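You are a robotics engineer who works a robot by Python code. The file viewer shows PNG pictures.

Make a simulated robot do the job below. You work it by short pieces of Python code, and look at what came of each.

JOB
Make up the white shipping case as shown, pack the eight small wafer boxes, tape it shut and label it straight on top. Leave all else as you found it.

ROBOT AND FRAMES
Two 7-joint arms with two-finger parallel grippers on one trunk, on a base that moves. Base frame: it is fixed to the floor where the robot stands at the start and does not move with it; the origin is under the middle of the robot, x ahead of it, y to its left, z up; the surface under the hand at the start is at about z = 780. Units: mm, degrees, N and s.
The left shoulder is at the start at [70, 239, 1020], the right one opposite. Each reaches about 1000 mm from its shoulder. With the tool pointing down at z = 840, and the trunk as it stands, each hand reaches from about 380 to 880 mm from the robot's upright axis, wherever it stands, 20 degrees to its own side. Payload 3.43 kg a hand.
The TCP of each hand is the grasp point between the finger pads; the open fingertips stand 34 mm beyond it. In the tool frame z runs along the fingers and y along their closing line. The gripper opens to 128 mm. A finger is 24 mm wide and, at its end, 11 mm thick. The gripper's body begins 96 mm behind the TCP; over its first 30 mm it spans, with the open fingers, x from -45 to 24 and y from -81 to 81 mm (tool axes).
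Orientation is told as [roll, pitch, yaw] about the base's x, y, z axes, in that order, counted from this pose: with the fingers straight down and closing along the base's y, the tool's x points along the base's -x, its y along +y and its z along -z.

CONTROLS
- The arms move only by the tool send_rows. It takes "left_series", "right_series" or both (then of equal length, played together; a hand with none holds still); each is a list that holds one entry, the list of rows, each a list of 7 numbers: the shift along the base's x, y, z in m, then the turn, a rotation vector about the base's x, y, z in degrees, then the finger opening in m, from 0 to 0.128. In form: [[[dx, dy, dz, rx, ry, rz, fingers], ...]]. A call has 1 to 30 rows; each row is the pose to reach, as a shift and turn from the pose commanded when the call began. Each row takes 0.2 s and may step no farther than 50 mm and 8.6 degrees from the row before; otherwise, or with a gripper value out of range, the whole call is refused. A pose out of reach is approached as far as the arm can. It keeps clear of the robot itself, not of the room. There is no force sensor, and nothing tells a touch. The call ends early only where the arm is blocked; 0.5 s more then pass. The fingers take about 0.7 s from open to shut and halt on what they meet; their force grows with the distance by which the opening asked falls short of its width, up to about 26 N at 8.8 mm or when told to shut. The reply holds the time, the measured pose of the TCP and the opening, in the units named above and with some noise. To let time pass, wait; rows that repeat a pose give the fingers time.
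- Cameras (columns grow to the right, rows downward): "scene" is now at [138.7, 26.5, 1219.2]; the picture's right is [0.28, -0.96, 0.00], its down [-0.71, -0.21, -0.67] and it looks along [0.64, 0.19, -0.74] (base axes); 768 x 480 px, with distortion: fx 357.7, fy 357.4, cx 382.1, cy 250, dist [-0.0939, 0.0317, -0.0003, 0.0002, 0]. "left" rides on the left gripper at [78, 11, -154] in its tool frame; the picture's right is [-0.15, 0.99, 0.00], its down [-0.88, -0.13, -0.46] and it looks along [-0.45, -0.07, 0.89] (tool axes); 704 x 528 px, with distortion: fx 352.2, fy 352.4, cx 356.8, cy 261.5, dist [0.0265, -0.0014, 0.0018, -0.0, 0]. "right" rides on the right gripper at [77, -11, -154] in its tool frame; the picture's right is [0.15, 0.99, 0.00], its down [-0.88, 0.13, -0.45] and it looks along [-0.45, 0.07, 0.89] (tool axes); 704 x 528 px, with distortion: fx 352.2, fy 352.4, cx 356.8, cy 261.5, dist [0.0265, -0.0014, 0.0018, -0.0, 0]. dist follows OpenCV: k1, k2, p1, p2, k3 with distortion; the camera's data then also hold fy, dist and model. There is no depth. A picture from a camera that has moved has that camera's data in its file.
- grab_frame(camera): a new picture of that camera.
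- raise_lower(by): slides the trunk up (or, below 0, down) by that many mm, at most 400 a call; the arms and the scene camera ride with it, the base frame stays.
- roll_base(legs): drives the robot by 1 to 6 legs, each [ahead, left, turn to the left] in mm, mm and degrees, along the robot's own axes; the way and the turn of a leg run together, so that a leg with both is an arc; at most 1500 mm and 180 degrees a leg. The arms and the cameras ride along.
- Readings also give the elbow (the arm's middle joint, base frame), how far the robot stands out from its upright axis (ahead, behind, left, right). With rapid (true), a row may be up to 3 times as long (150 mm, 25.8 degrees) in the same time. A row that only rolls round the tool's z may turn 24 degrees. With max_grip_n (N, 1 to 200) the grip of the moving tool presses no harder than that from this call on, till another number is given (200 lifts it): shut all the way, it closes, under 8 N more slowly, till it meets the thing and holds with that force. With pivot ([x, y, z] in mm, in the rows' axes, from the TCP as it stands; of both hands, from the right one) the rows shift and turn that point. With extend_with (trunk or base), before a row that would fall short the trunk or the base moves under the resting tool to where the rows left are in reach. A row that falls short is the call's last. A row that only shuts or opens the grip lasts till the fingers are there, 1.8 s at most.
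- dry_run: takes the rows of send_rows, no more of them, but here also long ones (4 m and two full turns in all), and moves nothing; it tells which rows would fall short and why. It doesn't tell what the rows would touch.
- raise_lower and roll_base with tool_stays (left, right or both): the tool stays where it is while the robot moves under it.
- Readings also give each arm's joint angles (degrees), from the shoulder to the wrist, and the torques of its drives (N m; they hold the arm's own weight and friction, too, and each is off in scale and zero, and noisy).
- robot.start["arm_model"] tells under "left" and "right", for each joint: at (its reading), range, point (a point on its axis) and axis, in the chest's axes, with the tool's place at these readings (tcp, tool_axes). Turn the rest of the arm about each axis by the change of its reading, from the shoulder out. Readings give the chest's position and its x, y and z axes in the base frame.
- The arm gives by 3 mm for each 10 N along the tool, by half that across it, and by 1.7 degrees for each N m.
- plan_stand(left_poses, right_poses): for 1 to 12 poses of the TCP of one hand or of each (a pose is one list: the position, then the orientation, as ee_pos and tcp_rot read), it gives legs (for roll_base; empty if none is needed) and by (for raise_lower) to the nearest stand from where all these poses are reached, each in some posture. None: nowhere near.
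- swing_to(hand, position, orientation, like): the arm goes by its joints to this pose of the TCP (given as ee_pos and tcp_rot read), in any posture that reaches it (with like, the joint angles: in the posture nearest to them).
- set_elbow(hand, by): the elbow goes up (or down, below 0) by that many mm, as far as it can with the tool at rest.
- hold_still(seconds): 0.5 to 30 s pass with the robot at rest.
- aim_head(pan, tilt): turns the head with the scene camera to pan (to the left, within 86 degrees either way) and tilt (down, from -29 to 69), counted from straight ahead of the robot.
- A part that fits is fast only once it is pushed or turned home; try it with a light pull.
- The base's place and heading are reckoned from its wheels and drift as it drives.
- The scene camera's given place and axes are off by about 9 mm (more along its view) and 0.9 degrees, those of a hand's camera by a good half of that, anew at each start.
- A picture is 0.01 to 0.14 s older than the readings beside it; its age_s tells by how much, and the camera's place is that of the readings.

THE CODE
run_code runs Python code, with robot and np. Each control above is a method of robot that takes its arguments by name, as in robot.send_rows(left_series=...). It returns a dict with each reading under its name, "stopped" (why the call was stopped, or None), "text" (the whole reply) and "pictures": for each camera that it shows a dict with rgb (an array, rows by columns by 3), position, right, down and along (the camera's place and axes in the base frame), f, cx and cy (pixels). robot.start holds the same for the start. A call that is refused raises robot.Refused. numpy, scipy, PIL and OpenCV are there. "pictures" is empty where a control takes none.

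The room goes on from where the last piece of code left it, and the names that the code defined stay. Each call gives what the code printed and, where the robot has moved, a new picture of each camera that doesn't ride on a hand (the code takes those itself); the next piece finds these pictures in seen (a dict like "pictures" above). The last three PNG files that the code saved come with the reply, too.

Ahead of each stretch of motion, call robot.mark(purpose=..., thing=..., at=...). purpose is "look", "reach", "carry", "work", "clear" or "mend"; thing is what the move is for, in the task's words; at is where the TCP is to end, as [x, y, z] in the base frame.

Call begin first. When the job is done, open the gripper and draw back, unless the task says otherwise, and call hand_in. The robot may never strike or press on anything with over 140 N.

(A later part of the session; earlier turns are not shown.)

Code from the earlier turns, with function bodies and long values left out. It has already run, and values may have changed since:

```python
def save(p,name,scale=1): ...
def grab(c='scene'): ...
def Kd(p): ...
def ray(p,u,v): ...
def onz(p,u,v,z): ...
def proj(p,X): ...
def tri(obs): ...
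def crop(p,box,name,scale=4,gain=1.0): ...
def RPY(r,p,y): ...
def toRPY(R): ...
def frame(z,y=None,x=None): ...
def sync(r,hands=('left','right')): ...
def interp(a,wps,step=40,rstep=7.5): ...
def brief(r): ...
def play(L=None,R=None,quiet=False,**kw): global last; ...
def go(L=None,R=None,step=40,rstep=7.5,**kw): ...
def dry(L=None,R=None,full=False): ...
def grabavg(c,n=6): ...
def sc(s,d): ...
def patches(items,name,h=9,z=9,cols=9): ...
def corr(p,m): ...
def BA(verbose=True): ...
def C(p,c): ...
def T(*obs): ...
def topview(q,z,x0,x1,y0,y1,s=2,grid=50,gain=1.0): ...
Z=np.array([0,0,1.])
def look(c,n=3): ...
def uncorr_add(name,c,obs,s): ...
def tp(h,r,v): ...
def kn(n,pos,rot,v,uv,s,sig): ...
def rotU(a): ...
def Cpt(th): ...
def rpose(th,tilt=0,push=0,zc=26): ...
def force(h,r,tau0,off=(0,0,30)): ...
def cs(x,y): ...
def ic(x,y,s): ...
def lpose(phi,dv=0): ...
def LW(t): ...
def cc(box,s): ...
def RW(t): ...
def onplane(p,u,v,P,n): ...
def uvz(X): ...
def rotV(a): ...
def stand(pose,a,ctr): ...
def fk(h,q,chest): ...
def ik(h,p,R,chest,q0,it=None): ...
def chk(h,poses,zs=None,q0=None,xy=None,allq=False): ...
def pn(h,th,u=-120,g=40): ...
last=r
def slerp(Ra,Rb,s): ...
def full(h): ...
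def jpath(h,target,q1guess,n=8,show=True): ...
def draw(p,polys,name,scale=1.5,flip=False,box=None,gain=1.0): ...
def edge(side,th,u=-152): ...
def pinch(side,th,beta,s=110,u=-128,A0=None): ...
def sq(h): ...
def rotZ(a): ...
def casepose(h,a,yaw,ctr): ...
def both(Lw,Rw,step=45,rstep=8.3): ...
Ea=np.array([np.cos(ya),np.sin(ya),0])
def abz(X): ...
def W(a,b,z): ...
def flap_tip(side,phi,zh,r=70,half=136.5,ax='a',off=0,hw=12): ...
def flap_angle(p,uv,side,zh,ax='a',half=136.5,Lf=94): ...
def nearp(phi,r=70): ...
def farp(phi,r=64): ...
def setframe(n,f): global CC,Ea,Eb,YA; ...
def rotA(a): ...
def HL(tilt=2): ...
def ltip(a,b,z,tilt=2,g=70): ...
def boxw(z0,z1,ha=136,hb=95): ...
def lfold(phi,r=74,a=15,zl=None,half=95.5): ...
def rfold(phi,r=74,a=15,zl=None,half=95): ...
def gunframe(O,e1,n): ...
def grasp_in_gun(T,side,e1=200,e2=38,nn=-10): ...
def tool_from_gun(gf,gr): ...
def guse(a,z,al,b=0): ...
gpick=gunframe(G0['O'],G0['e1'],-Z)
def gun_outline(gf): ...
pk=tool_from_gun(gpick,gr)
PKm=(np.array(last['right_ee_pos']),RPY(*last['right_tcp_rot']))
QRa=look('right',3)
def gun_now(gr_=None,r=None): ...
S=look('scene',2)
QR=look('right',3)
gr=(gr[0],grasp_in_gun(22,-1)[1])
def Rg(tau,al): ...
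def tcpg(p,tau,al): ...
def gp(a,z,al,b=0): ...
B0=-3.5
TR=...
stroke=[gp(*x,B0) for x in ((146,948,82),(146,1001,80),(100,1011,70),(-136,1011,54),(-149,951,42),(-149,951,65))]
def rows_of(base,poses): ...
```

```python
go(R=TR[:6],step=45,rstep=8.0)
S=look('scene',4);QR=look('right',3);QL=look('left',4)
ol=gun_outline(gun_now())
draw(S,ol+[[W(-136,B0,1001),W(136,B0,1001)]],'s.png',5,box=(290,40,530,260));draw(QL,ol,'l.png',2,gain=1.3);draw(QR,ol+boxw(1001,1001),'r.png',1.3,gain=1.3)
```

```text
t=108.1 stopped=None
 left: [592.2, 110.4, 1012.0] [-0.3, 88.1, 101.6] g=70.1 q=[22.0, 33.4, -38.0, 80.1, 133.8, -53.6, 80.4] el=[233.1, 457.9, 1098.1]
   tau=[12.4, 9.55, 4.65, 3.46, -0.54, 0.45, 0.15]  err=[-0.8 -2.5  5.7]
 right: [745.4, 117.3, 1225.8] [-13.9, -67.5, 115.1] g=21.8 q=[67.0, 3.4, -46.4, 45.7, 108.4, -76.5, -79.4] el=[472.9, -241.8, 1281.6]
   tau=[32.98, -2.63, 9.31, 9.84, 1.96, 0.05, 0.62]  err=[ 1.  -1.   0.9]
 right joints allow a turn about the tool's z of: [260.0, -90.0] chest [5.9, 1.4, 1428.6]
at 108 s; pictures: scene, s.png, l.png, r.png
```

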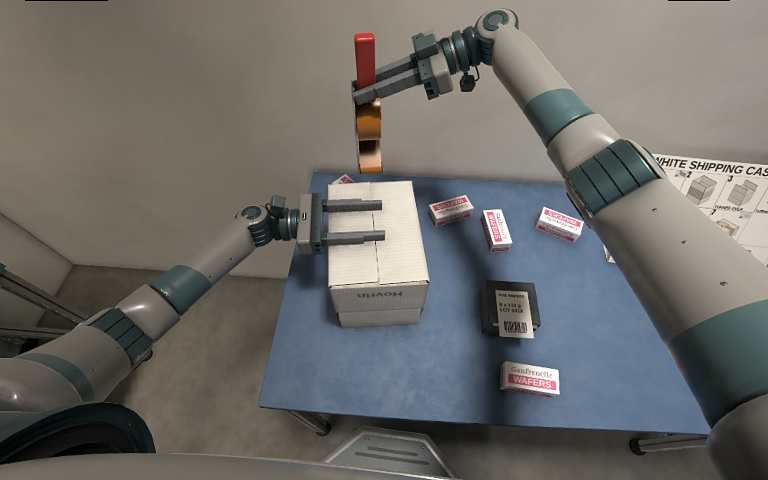

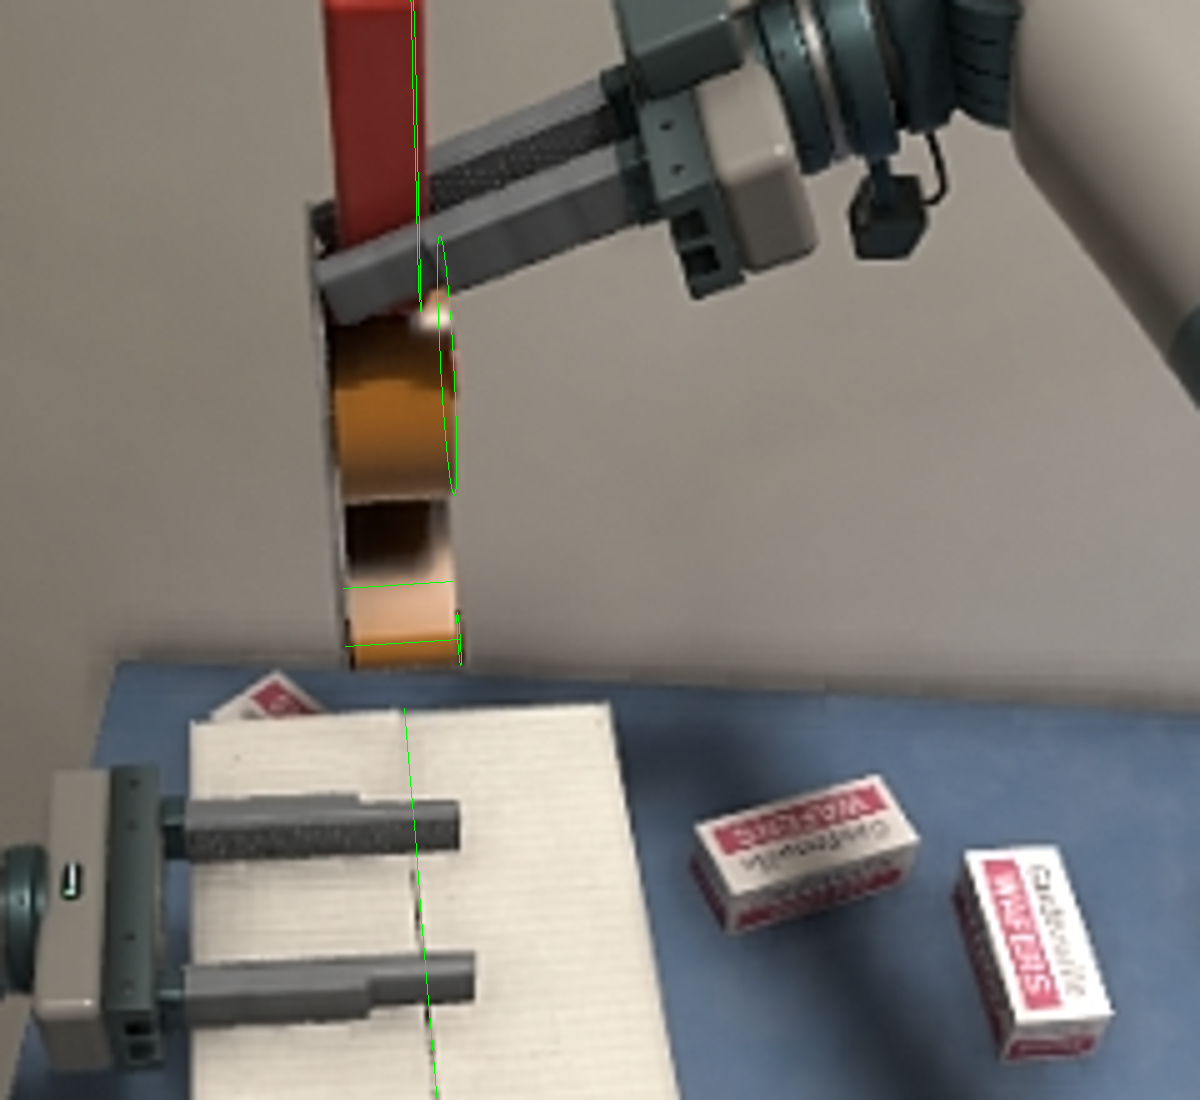

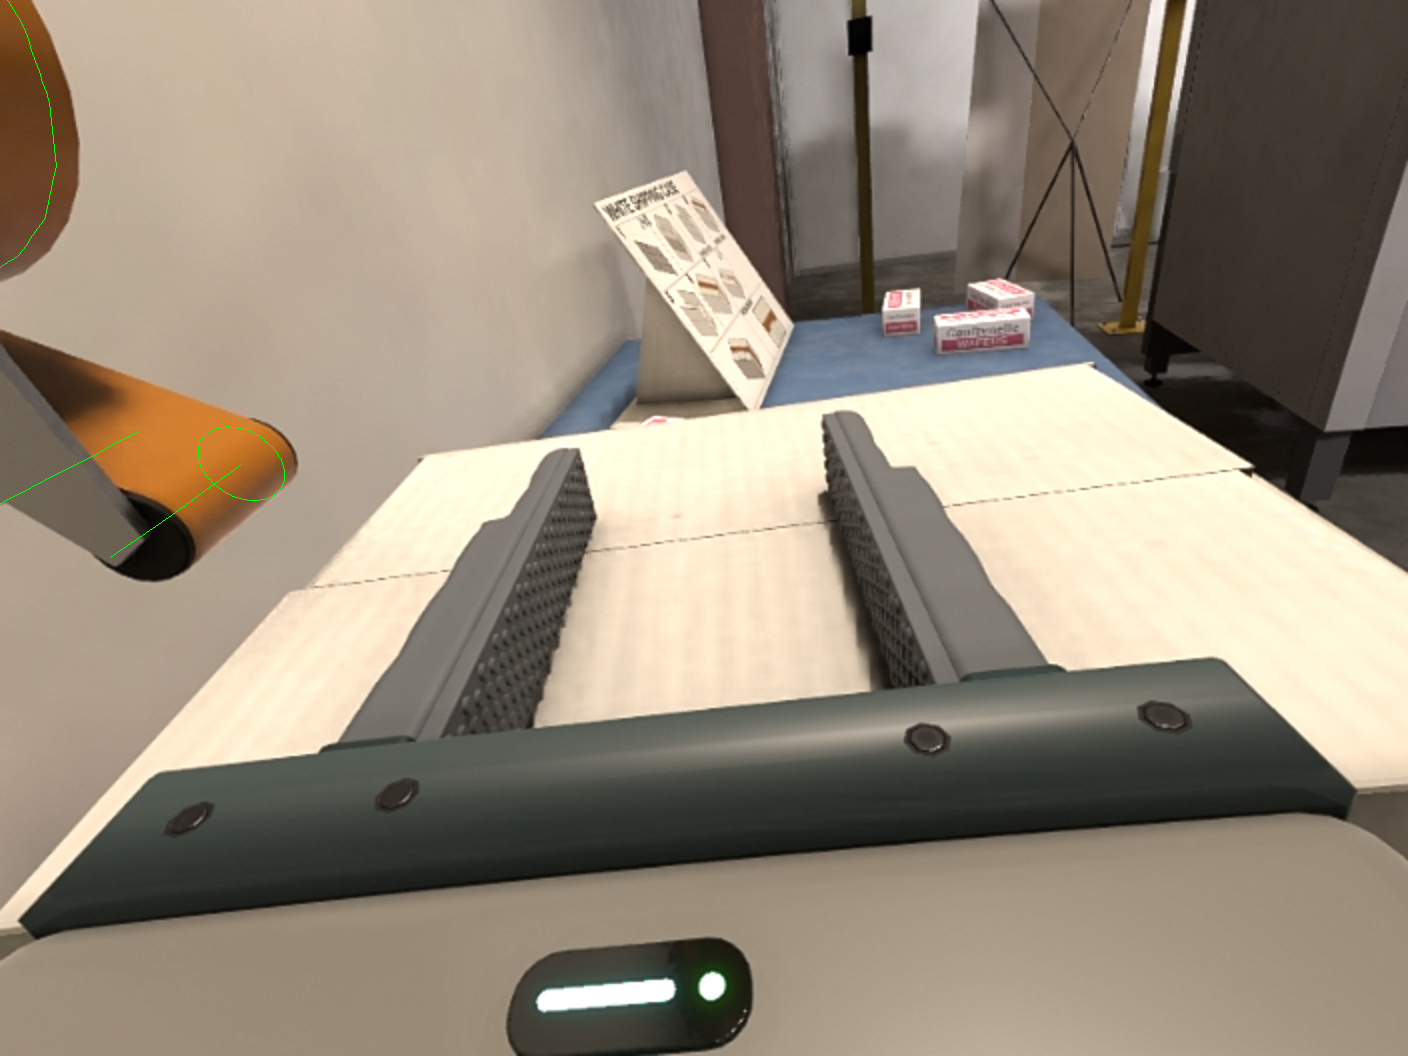

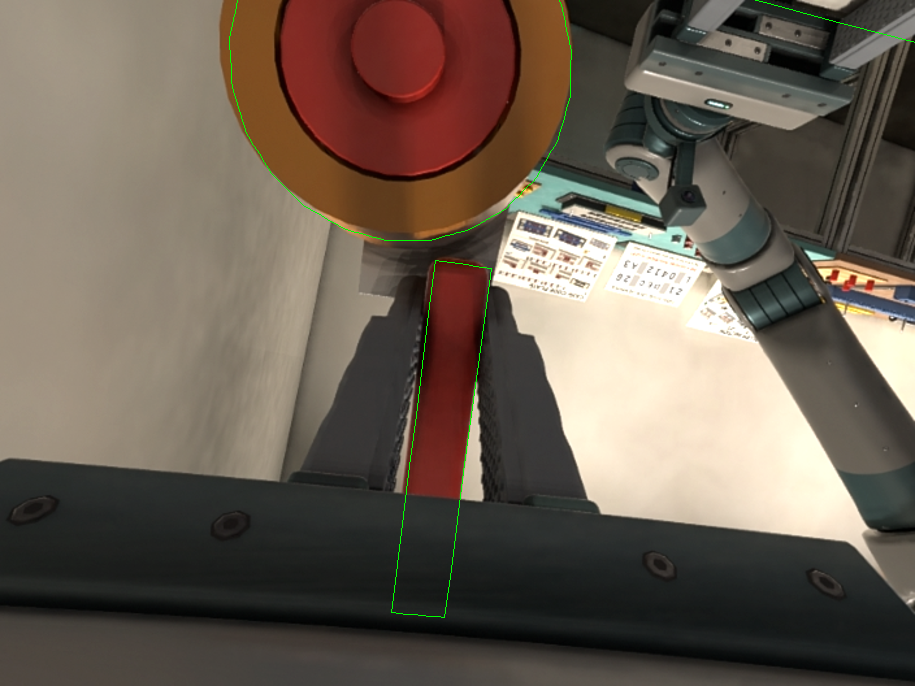

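```python
gf=gun_now();print('model roller',abz(gf[0]))
def ingun(X): return gf[1].inv().apply(np.array(X)-gf[0])
cs_=cc((290,40),5)
X,e=tri([(QL,*ic(147,535,2)),(S,*cs_(349,646))]);print(abz(X),ingun(X),e)
for nn in (22,24,26):
    pts=np.array([ingun(onplane(QL,*ic(u,v,2),gf[0]+gf[1].apply([0,0,nn]),gf[1].apply([0,0,1]))) for u,v in ((192,545),(186,568),(155,581),(122,573),(170,510),(140,492))])
    Am=np.c_[2*pts[:,:2],np.ones(len(pts))];s_=np.linalg.lstsq(Am,(pts[:,:2]**2).sum(1),rcond=None)[0];print(nn,s_[:2],np.sqrt(s_[2]+s_[0]**2+s_[1]**2))
pts=np.array([ingun(onplane(QL,*ic(u,v,2),gf[0]+gf[1].apply([0,0,-26]),gf[1].apply([0,0,1]))) for u,v in ((252,419),(280,432),(296,455),(293,476))]);print(pts,np.linalg.norm(pts[:,:2],axis=1))
for n,p in (('R flap far hinge',(421,459)),('R flap far tip',(313,587)),('L flap far tip',(290,594)),('L flap far hinge',(20,915)),('R near hinge',(1093,364)),('R near tip',(1253,468)),('L near tip',(1248,473))): print(n,abz(onz(QL,*ic(*p,2),1000)))
for n,p in (('far L',(190,722)),('far R',(609,703)),('seam',(402,711))): print(n,abz(onz(S,*cs_(*p),1000)))
crop(QL,(0,150,200,330),'l.png',6,1.5)
```

```text
model roller [ 148.25   -4.42 1031.09]
[ 141.25   19.24 1035.62] [ 5.11 -6.5  23.69] [2.0238691016305963, 2.023869101630466]
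22 [ 3.42 -3.99] 12.608235996021941
24 [ 4.47 -5.88] 12.436220535634604
26 [ 5.52 -7.78] 12.264205075247256
[[ 13.94  -8.21 -26.  ]
 [  9.61 -14.66 -26.  ]
 [  2.23 -16.75 -26.  ]
 [ -4.45 -13.57 -26.  ]] [16.18 17.53 16.9  14.28]
R flap far hinge [ 129.47  -97.37 1000.  ]
R flap far tip [ 127.94   -6.72 1000.  ]
L flap far tip [ 133.56   -4.47 1000.  ]
L flap far hinge [ 128.84   88.92 1000.  ]
R near hinge [-133.78  -98.63 1000.  ]
R near tip [-131.37   -5.97 1000.  ]
L near tip [-128.72   -3.72 1000.  ]
far L [ 137.84   96.92 1000.  ]
far R [ 132.18  -99.3  1000.  ]
seam [ 135.59   -2.29 1000.  ]
at 108 s; pictures: l.png
```

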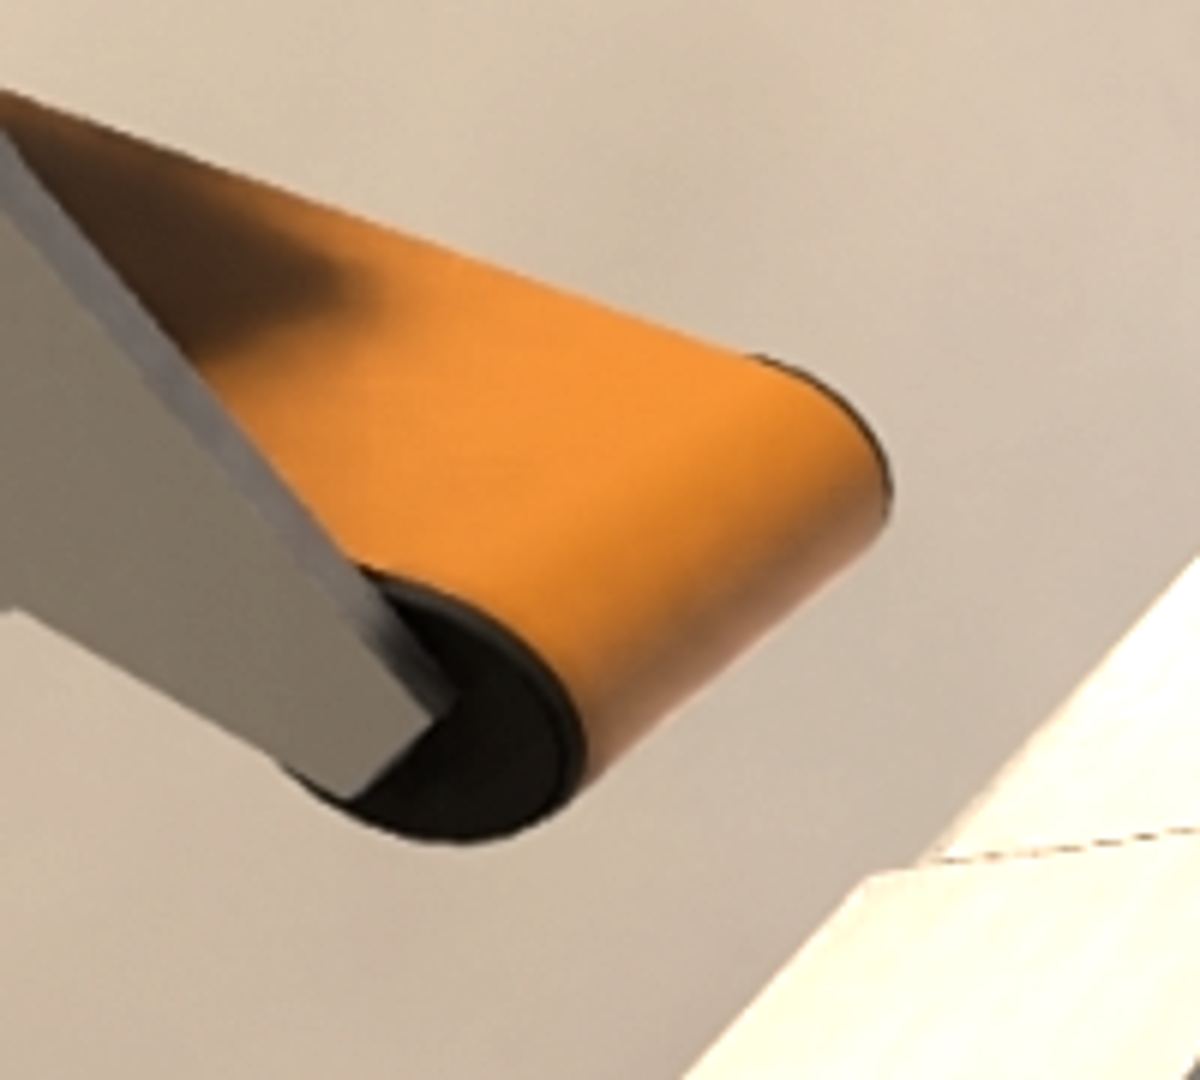

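```python
gr=(gr[0]-np.array([3.3,-3.2,0]),gr[1])
def gun_outline(gf):
    O,R=gf;f=lambda P:O+R.apply(np.array(P,float));t=np.linspace(0,2*np.pi,25)
    circ=lambda c1,c2,r,n:[f([c1+r*np.cos(x),c2+r*np.sin(x),n]) for x in t]
    return [circ(0,0,12.3,-27),circ(0,0,12.3,23),circ(103,63,54,-26),[f([10,27,-25]),f([10,27,23])]]
def gp(a,z,al,b=None,yaw=0):
    b=B0 if b is None else b
    O,R=guse(a,z,al,b+2)
    return tool_from_gun((O,rotZ(yaw)*R),gr)+(0,)
B0=-4
def gstate():
    O,R=gun_now();e=R.apply([1,0,0]);print('roller',abz(O),'alpha',round(np.degrees(np.arctan2(e[2],-e@Ea)),1),'grip',last['right_gripper_width'])
robot.mark(purpose='reach',thing='far end wall of the case, with the tape gun',at=list(gp(143,954,84)[0]))
go(L=[ltip(15,-22,990.5,1.4,70)+(3,)],R=[gp(157,1012,84,yaw=-1),gp(157,954,84,yaw=-1.6)],quiet=True)
TRf=last['right_joint torques'];gstate()
robot.mark(purpose='work',thing='tape: start it on the far end wall',at=list(gp(143,954,84)[0]))
go(R=[gp(143,954,84,yaw=-1.6)+(4,)]);gstate()
def rforce(t0):
    return force('right',last,t0,off=gr[1].inv().apply(-gr[0]))
print(rforce(TRf))
def views(box=(290,60,530,340)):
    global S,QL,QR
    S=look('scene',2);QR=look('right',1);QL=look('left',2);ol=gun_outline(gun_now())
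    draw(S,[],'s.png',4,box=box);draw(QL,[],'l.png',1.7,gain=1.2);draw(QR,ol,'r.png',.8,gain=1.3)
views()
```

```text
roller [158.74   0.32 953.57] alpha 84.3 grip 21.8
t=110.8 stopped=None
 left: [592.7, 111.1, 1010.1] [-1.1, 89.1, 100.5] g=70.1 q=[21.7, 32.9, -37.4, 79.3, 134.6, -54.5, 79.4] el=[229.8, 456.2, 1095.1]
   tau=[9.15, 9.97, 2.5, 1.8, -1.64, 0.66, 0.17]  err=[-0.3 -1.9  6.8]
 right: [740.7, 119.1, 1147.3] [-18.3, -67.1, 117.7] g=21.8 q=[61.6, 2.8, -47.4, 43.0, 107.9, -72.6, -87.6] el=[460.6, -238.6, 1245.5]
   tau=[29.34, -2.54, 8.43, 8.87, 2.29, -0.95, 1.06]  err=[0.2 0.6 1.3]
 right joints allow a turn about the tool's z of: [270.0, -80.0] chest [5.6, 1.7, 1428.1]
roller [146.69  -1.14 955.06] alpha 83.0 grip 21.8
[-2.3  -0.25 -0.  ]
at 111 s; pictures: scene, s.png, l.png, r.png
```

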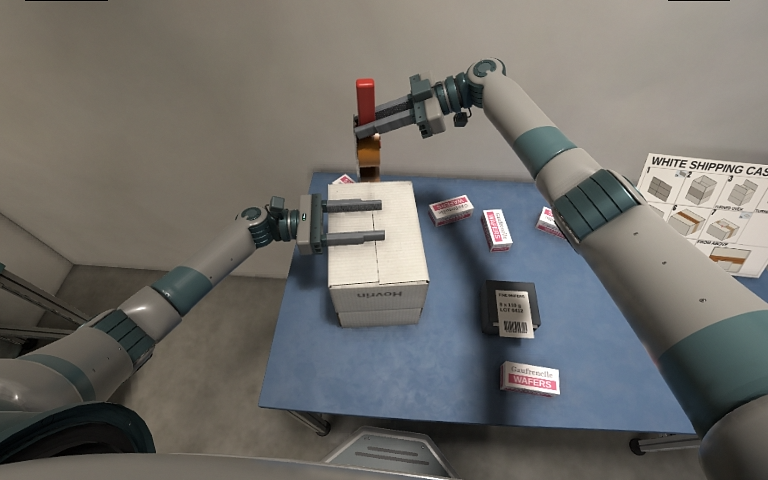

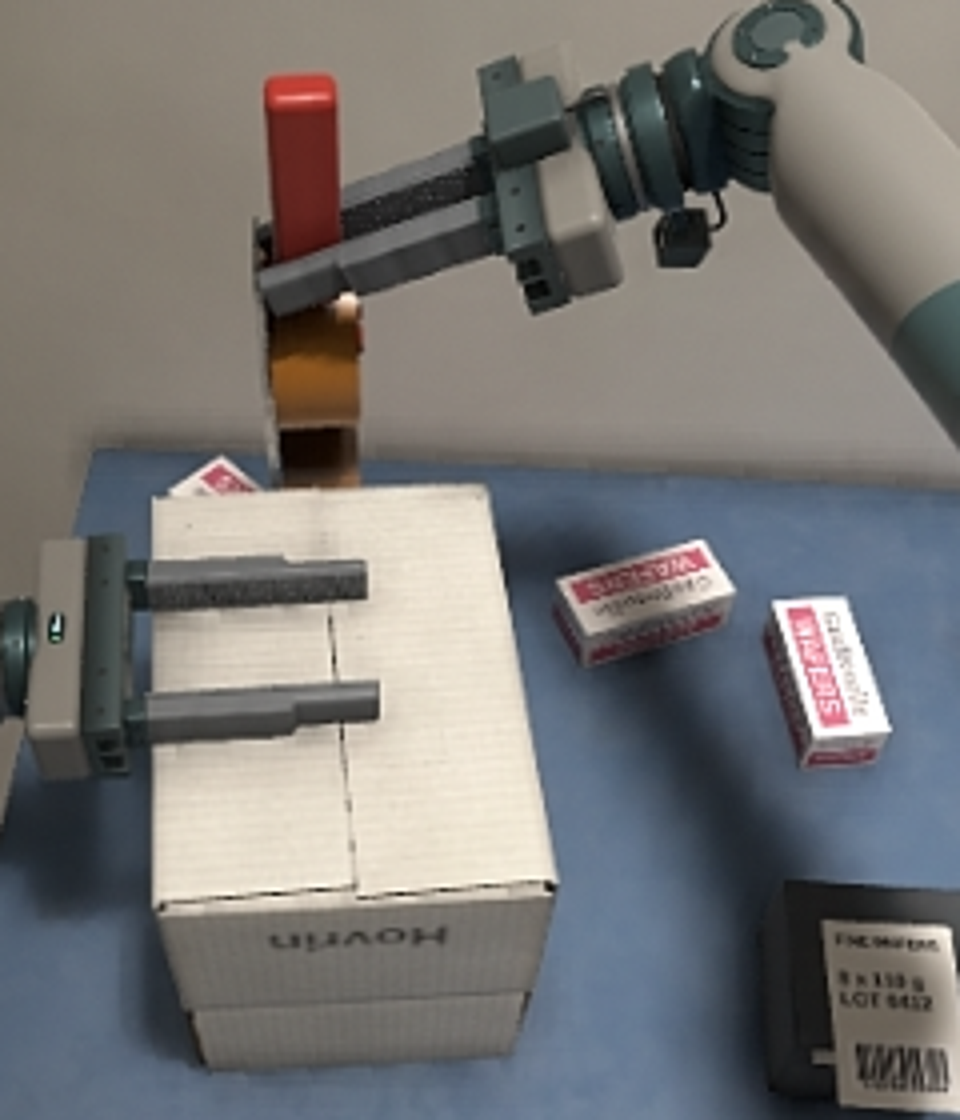

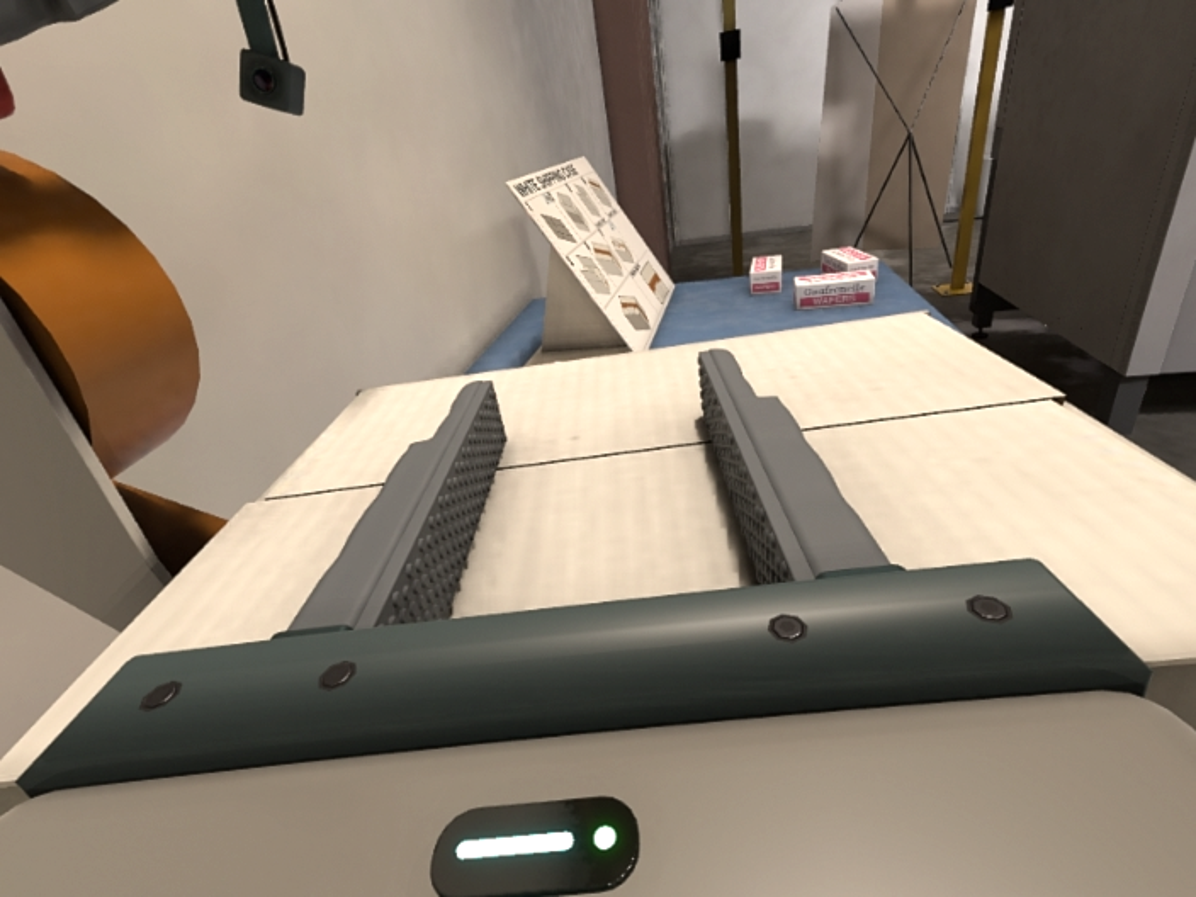

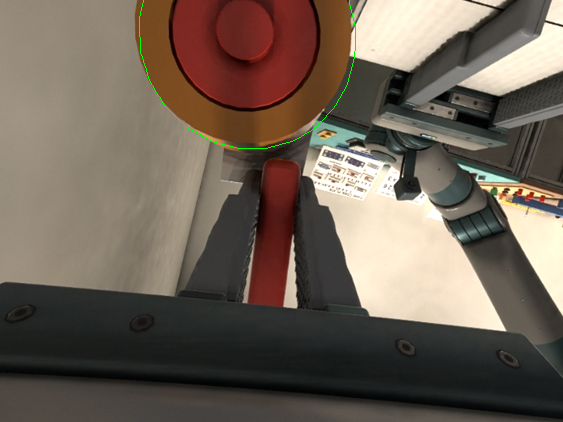

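```python
go(R=[gp(139,954,84,-5,yaw=-1.6)+(3,)],quiet=True);gstate();print(rforce(TRf),last['right_joint torques'])
go(R=[gp(139,992,84,-5,yaw=-1.6)+(7,)]);gstate();print(rforce(TRf))
views()
```

```text
roller [147.59  -1.31 954.44] alpha 82.4 grip 21.8
[-3.59 -1.36  0.4 ] [28.91, -2.4, 8.17, 9.61, 2.2, -1.24, 1.49]
t=113.6 stopped=None
 left: [592.7, 111.0, 1010.1] [-1.3, 89.2, 100.6] g=70.1 q=[21.7, 32.9, -37.4, 79.4, 134.6, -54.5, 79.4] el=[229.8, 456.2, 1095.1]
   tau=[9.57, 9.72, 2.49, 1.37, -1.73, 0.65, 0.18]  err=[-0.3 -2.   6.8]
 right: [737.8, 117.1, 1187.0] [-19.8, -66.9, 118.9] g=21.8 q=[63.0, 5.3, -48.5, 49.8, 108.5, -71.4, -81.8] el=[463.7, -253.0, 1254.0]
   tau=[29.52, -2.31, 9.13, 9.99, 2.5, -1.11, 1.51]  err=[1.  0.4 3. ]
 right joints allow a turn about the tool's z of: [260.0, -90.0] chest [4.7, 2.5, 1429.0]
roller [145.55  -2.55 994.62] alpha 82.4 grip 21.8
[-3.42 -1.72  1.98]
at 114 s; pictures: scene, s.png, l.png, r.png
```

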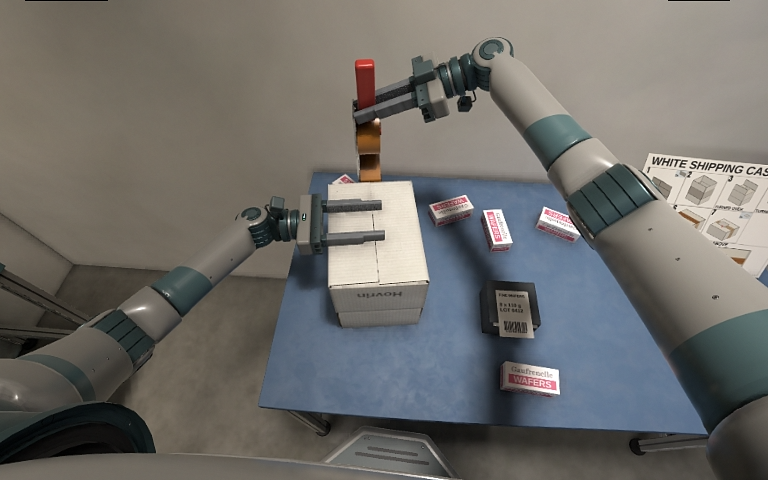

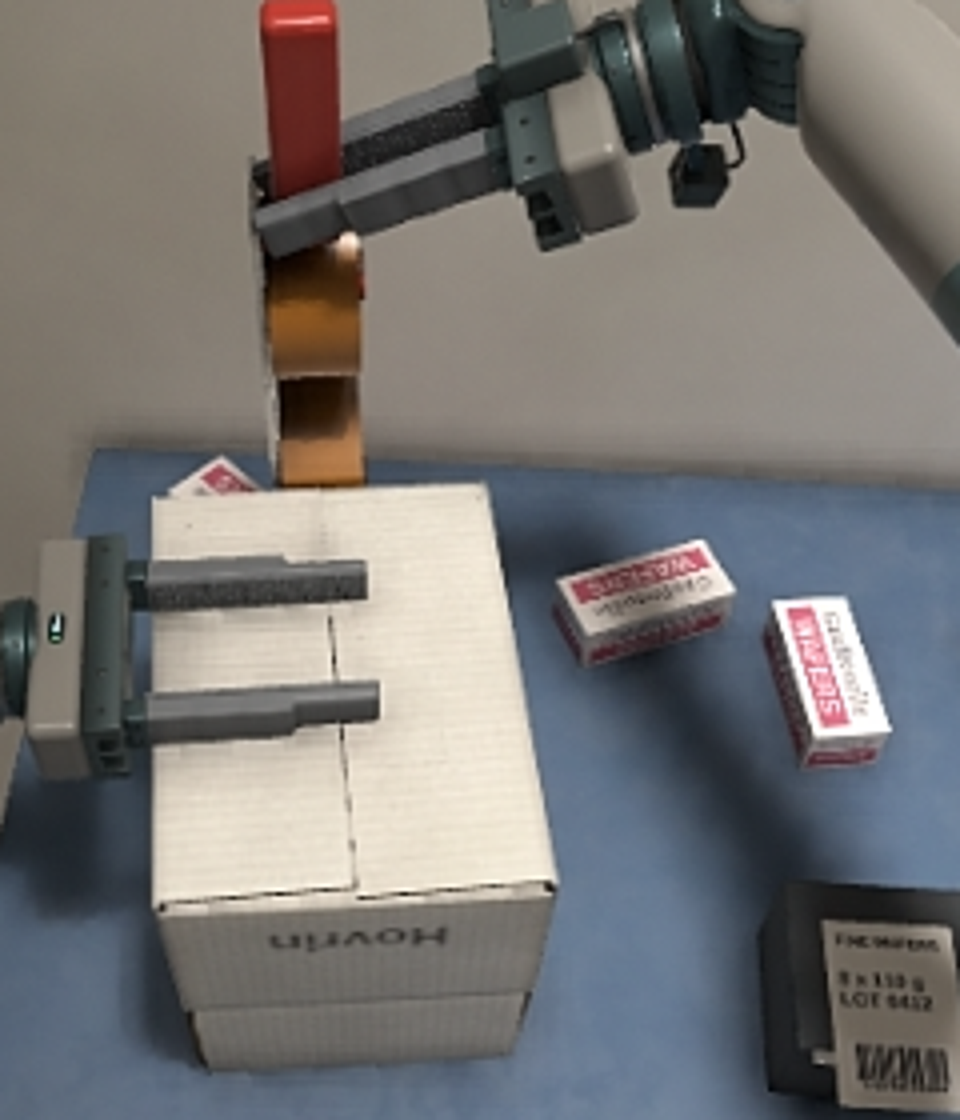

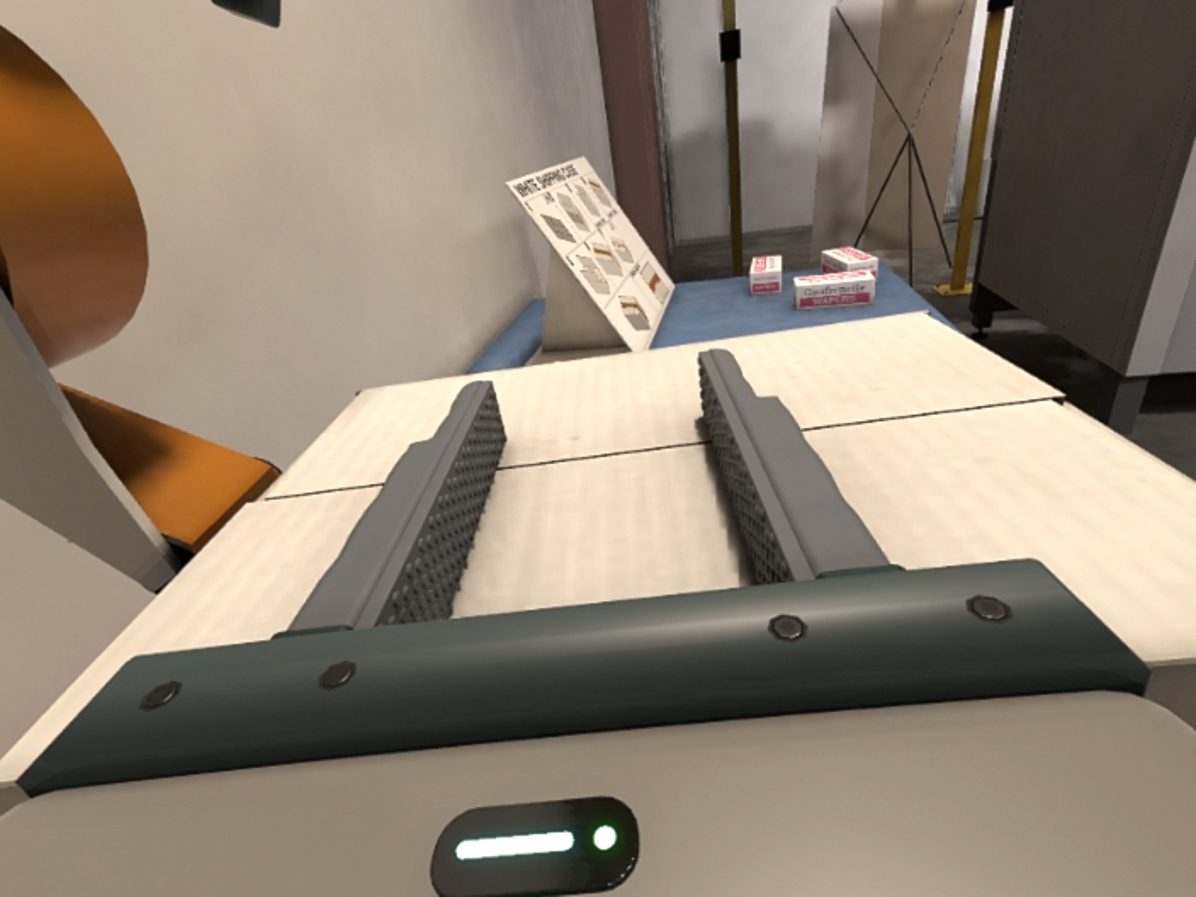

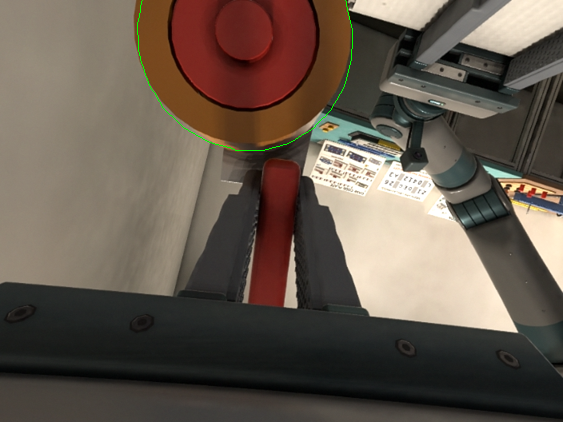

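```python
robot.mark(purpose='work',thing='tape: lay it along the bottom seam',at=list(gp(94,1006,72)[0]))
go(R=[gp(139,999,83,-5,-1.5),gp(136,1004,82,-5,-1.2),gp(131,1007,80,-5,-.8),gp(124,1007,78,-5,-.4),gp(114,1006,76,-5),gp(104,1006,74,-5),gp(94,1006,72,-5)]);gstate();print(rforce(TRf))
views()
```

```text
t=115.4 stopped=None
 left: [592.7, 111.0, 1010.1] [-2.5, 89.1, 99.4] g=70.1 q=[21.9, 32.7, -37.4, 78.8, 134.6, -54.8, 79.3] el=[231.8, 453.1, 1095.4]
   tau=[9.62, 9.15, 2.5, 2.67, -1.46, 0.3, 0.2]  err=[-0.3 -2.   6.8]
 right: [653.5, 102.4, 1202.8] [-43.4, -61.5, 141.6] g=21.8 q=[54.0, 16.0, -49.0, 81.1, 102.7, -61.9, -75.1] el=[418.7, -335.2, 1200.6]
   tau=[20.69, 2.04, 6.19, 6.12, 0.15, -1.18, 1.21]  err=[-0.1  3.   5.3]
 right joints allow a turn about the tool's z of: [280.0, -90.0] chest [2.9, -0.9, 1430.0]
roller [  98.35    1.41 1011.91] alpha 70.9 grip 21.8
[ 0.42 -1.08 -8.92]
at 115 s; pictures: scene, s.png, l.png, r.png
```

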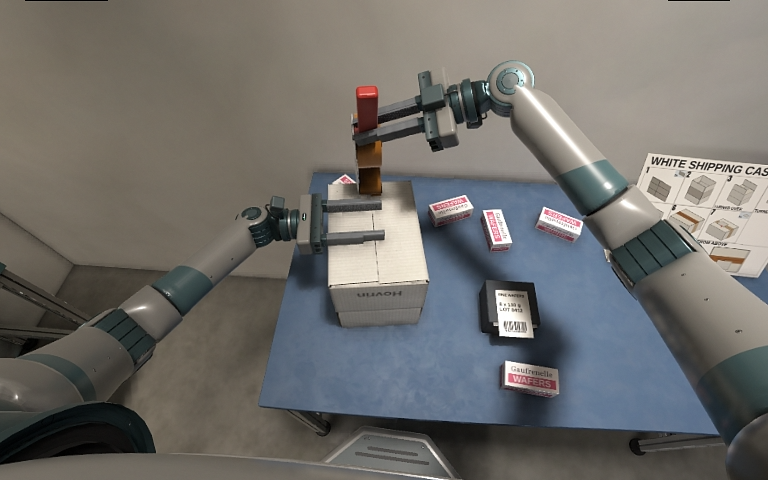

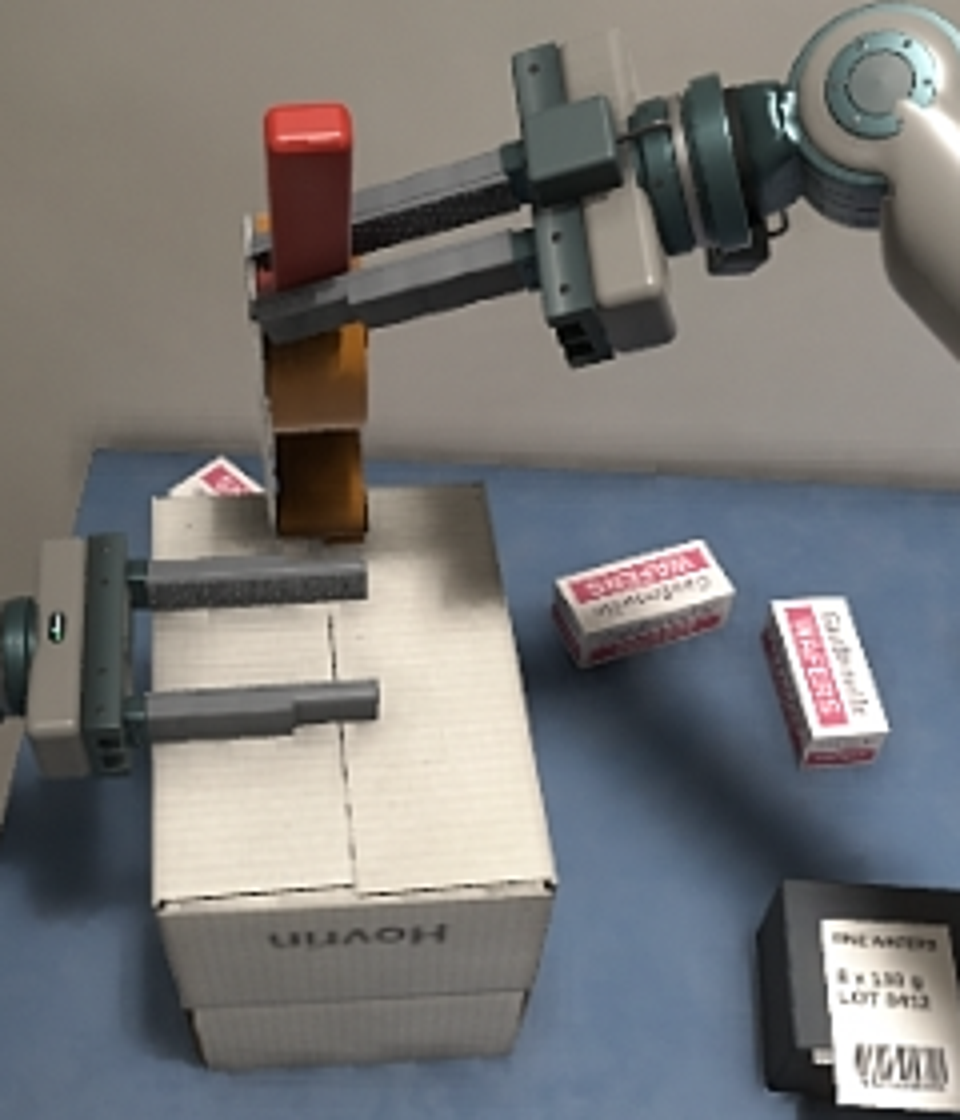

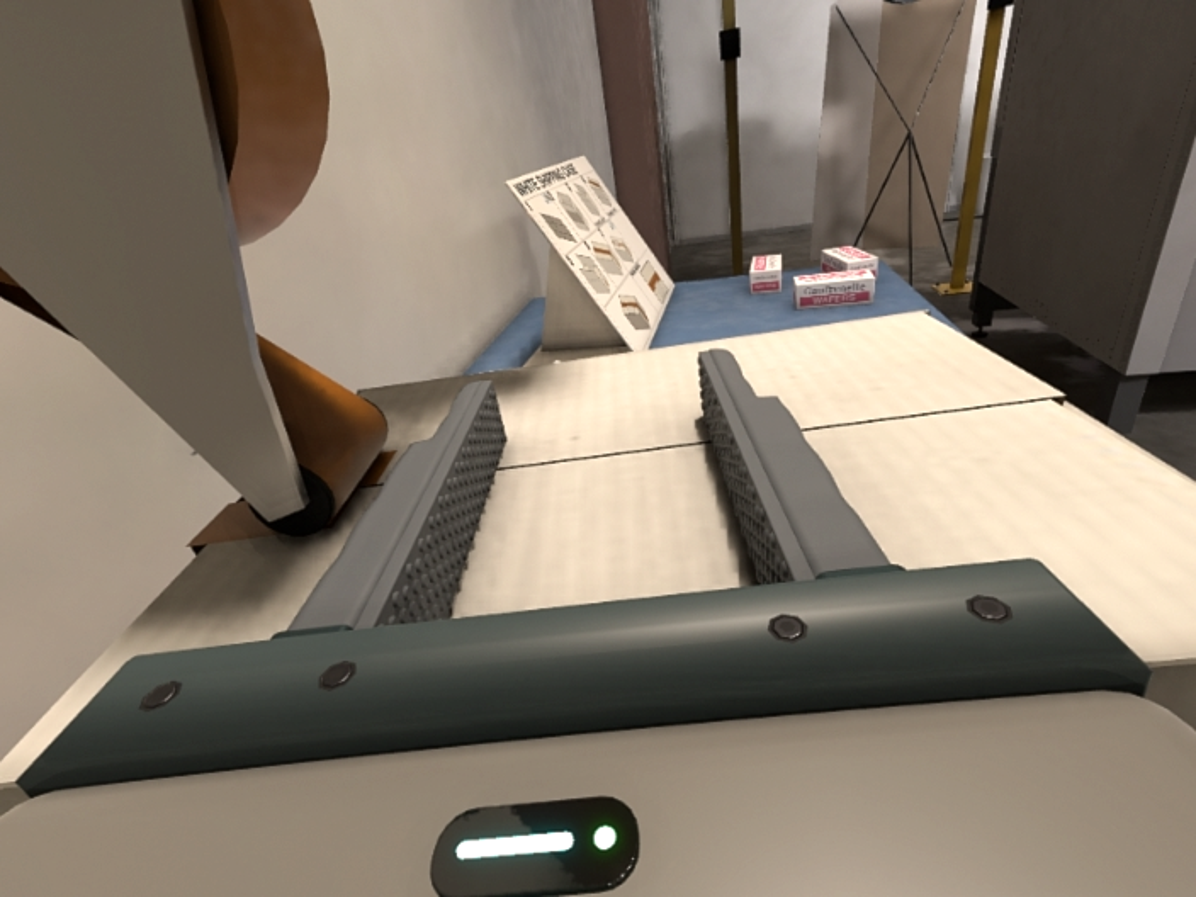

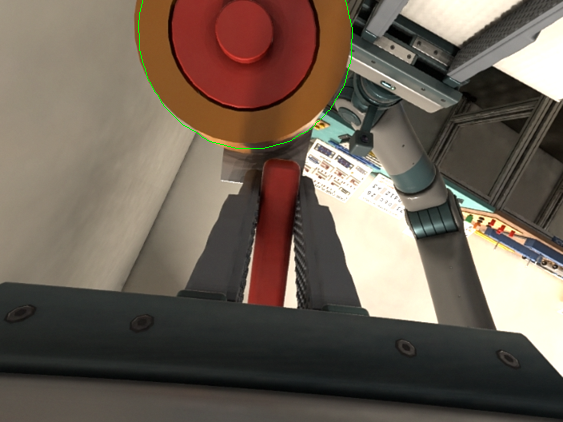

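```python
QL=look('left',6);S=look('scene',6)
crop(QL,(90,220,260,350),'l.png',8,1.8);crop(S,(340,165,400,205),'s.png',18,1.2)
```

```text
at 115 s; pictures: l.png, s.png
```

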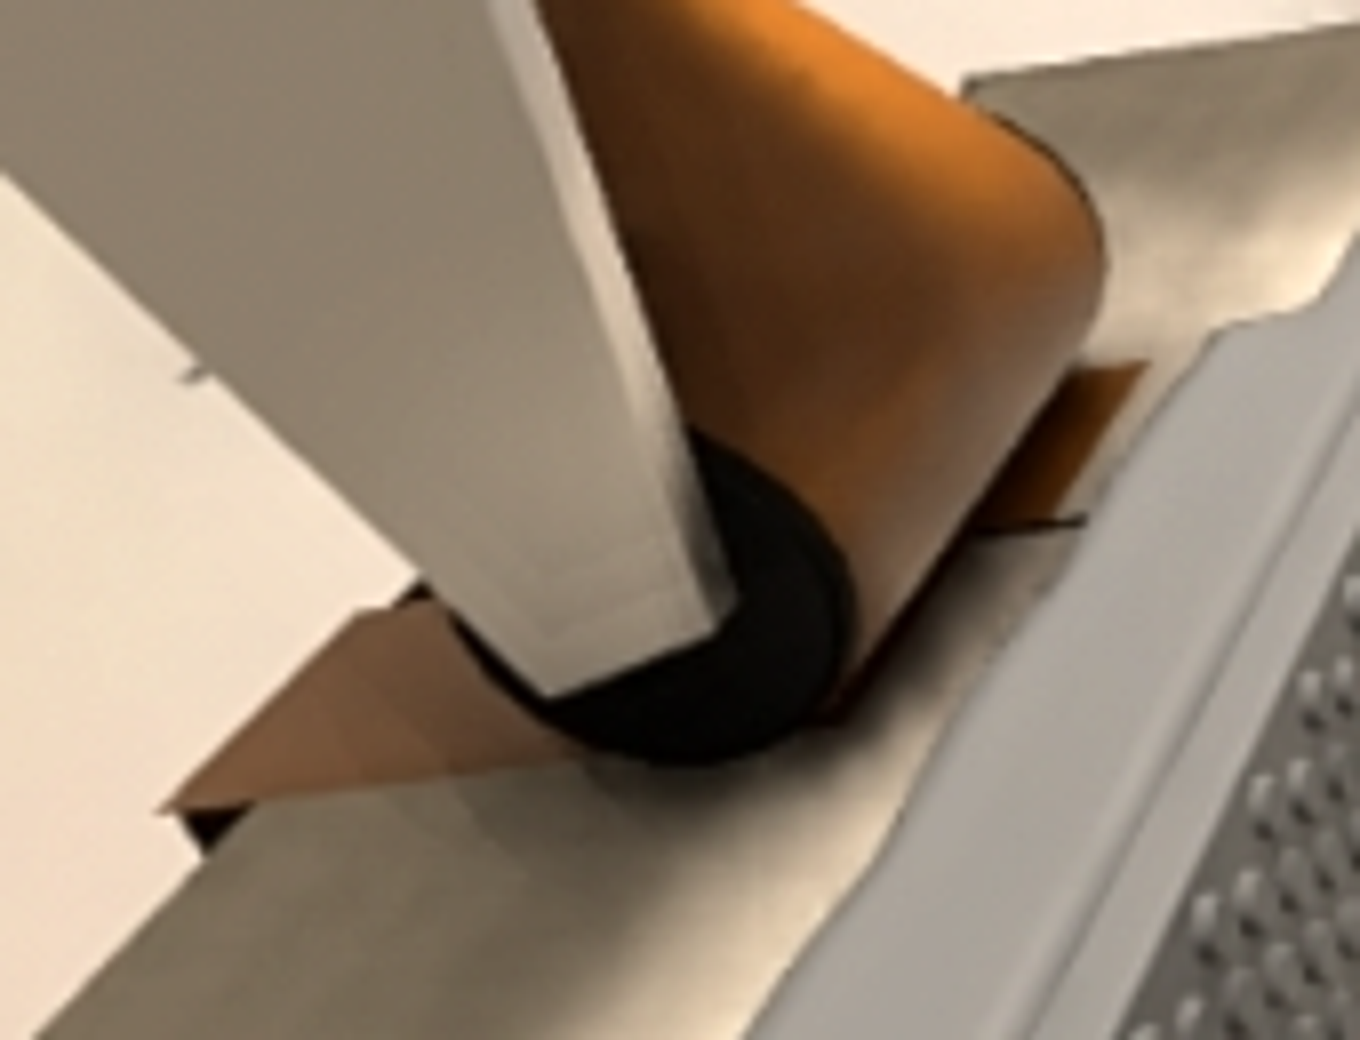

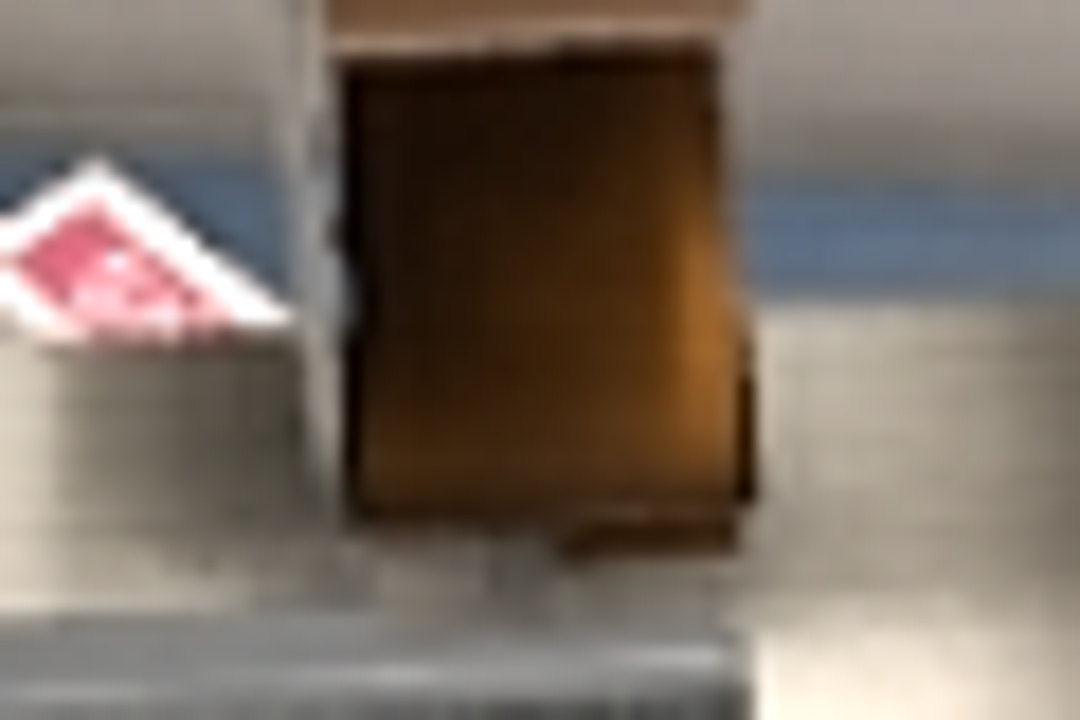

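```python
gf=gun_now();cl=cc((90,220),8)
for n,pt,nn in (('blade?',(180,378),23),('blade?',(180,378),-25),('roller ctr',(660,590),23),('roller bottom',(690,764),23),('roller front',(850,640),23)):
    print(n,nn,ingun(onplane(QL,*cl(*pt),gf[0]+gf[1].apply([0,0,nn]),gf[1].apply([0,0,1]))))
print('tile R',abz(onz(QL,*cl(1146,362),999)),abz(onz(QL,*cl(1055,520),999)),'L',abz(onz(QL,*cl(835,722),999)),abz(onz(QL,*cl(160,812),999)))
for als in ((44,38,33),(50,42,35)):
    st=[gp(0,1007,62,-5),gp(-125,1007,als[0],-5),gp(-145,995,als[1],-5),gp(-145,975,als[2],-5),gp(-145,945,als[2],-5),gp(-145,945,70,-5)]
    _=dry(R=st);chk('right',st,zs=(1430,1460),allq=False)
```

```text
blade? 23 [12.43 25.   23.  ]
blade? -25 [-20.2   56.66 -25.  ]
roller ctr 23 [ 2.66 -0.48 23.  ]
roller bottom 23 [-9.94 -1.68 23.  ]
roller front 23 [  1.05 -11.31  23.  ]
tile R [ 89.4 -29.3 999. ] [ 88.63  -5.79 999.  ] L [ 95.25  16.92 999.  ] [139.84  17.15 999.  ]
every row is in reach
right 1430 ['35', '5', '3', '6', '10', '20'] [ 35.  36. -59. 124.  85. -44. -56.] [ 293. -473. 1146.]
right 1460 ['37', '8', '7', '10', '15', '23'] [ 35.  37. -62. 121.  86. -40. -61.] [ 287. -476. 1173.]
every row is in reach
right 1430 ['35', '7', '3', '6', '10', '20'] [ 36.  37. -60. 124.  85. -43. -56.] [ 295. -474. 1148.]
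right 1460 ['37', '10', '7', '10', '14', '23'] [ 34.  36. -61. 121.  86. -42. -61.] [ 284. -473. 1169.]
at 115 s; pictures: scene
```

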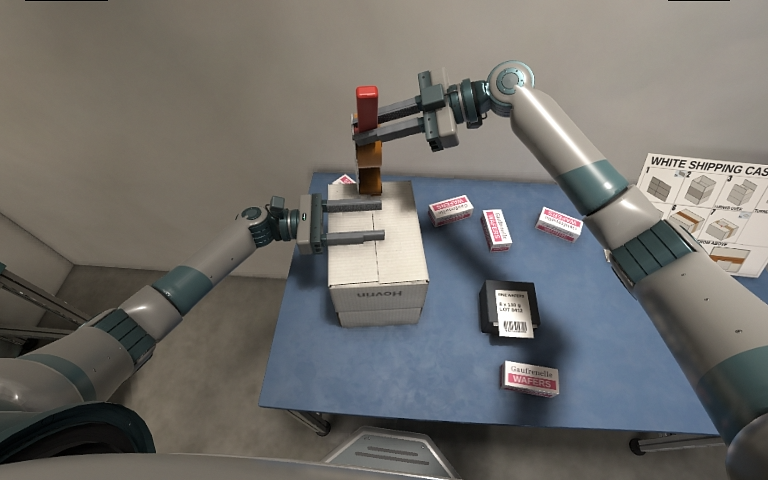

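```python
go(L=[ltip(15,-20,1001,1.4),ltip(15,12,1002,1.4),ltip(15,46,1001,1.4),ltip(15,46,991,1.4,70)+(2,)],quiet=True)
aa=np.linspace(94,-122,13)[1:]
go(R=[gp(a,1007,np.interp(a,[-122,94],[45,72]),-6) for a in aa]);gstate();print(rforce(TRf))
views((290,120,530,380))
```

```text
t=119.9 stopped=None
 left: [577.5, 178.9, 1011.7] [-0.9, 88.9, 101.0] g=70.1 q=[19.2, 37.4, -33.3, 77.4, 137.6, -61.1, 77.2] el=[212.5, 486.5, 1110.0]
   tau=[7.91, 11.77, 2.46, 0.72, -2.11, 1.24, 0.14]  err=[-1.3 -0.6  7.9]
 right: [359.8, 37.7, 1170.0] [-69.6, -41.1, 162.8] g=21.8 q=[23.8, 38.7, -52.0, 138.7, 67.1, -41.2, -66.0] el=[228.2, -487.5, 1121.7]
   tau=[11.97, 5.71, 8.63, 9.06, 0.3, 0.95, 0.72]  err=[-0.2  2.1  2.6]
 right joints allow a turn about the tool's z of: [260.0, -250.0] chest [2.6, 0.9, 1429.6]
roller [-121.99   -0.77 1009.56] alpha 45.1 grip 21.8
[ 4.46  2.92 -2.52]
at 120 s; pictures: scene, s.png, l.png, r.png
```

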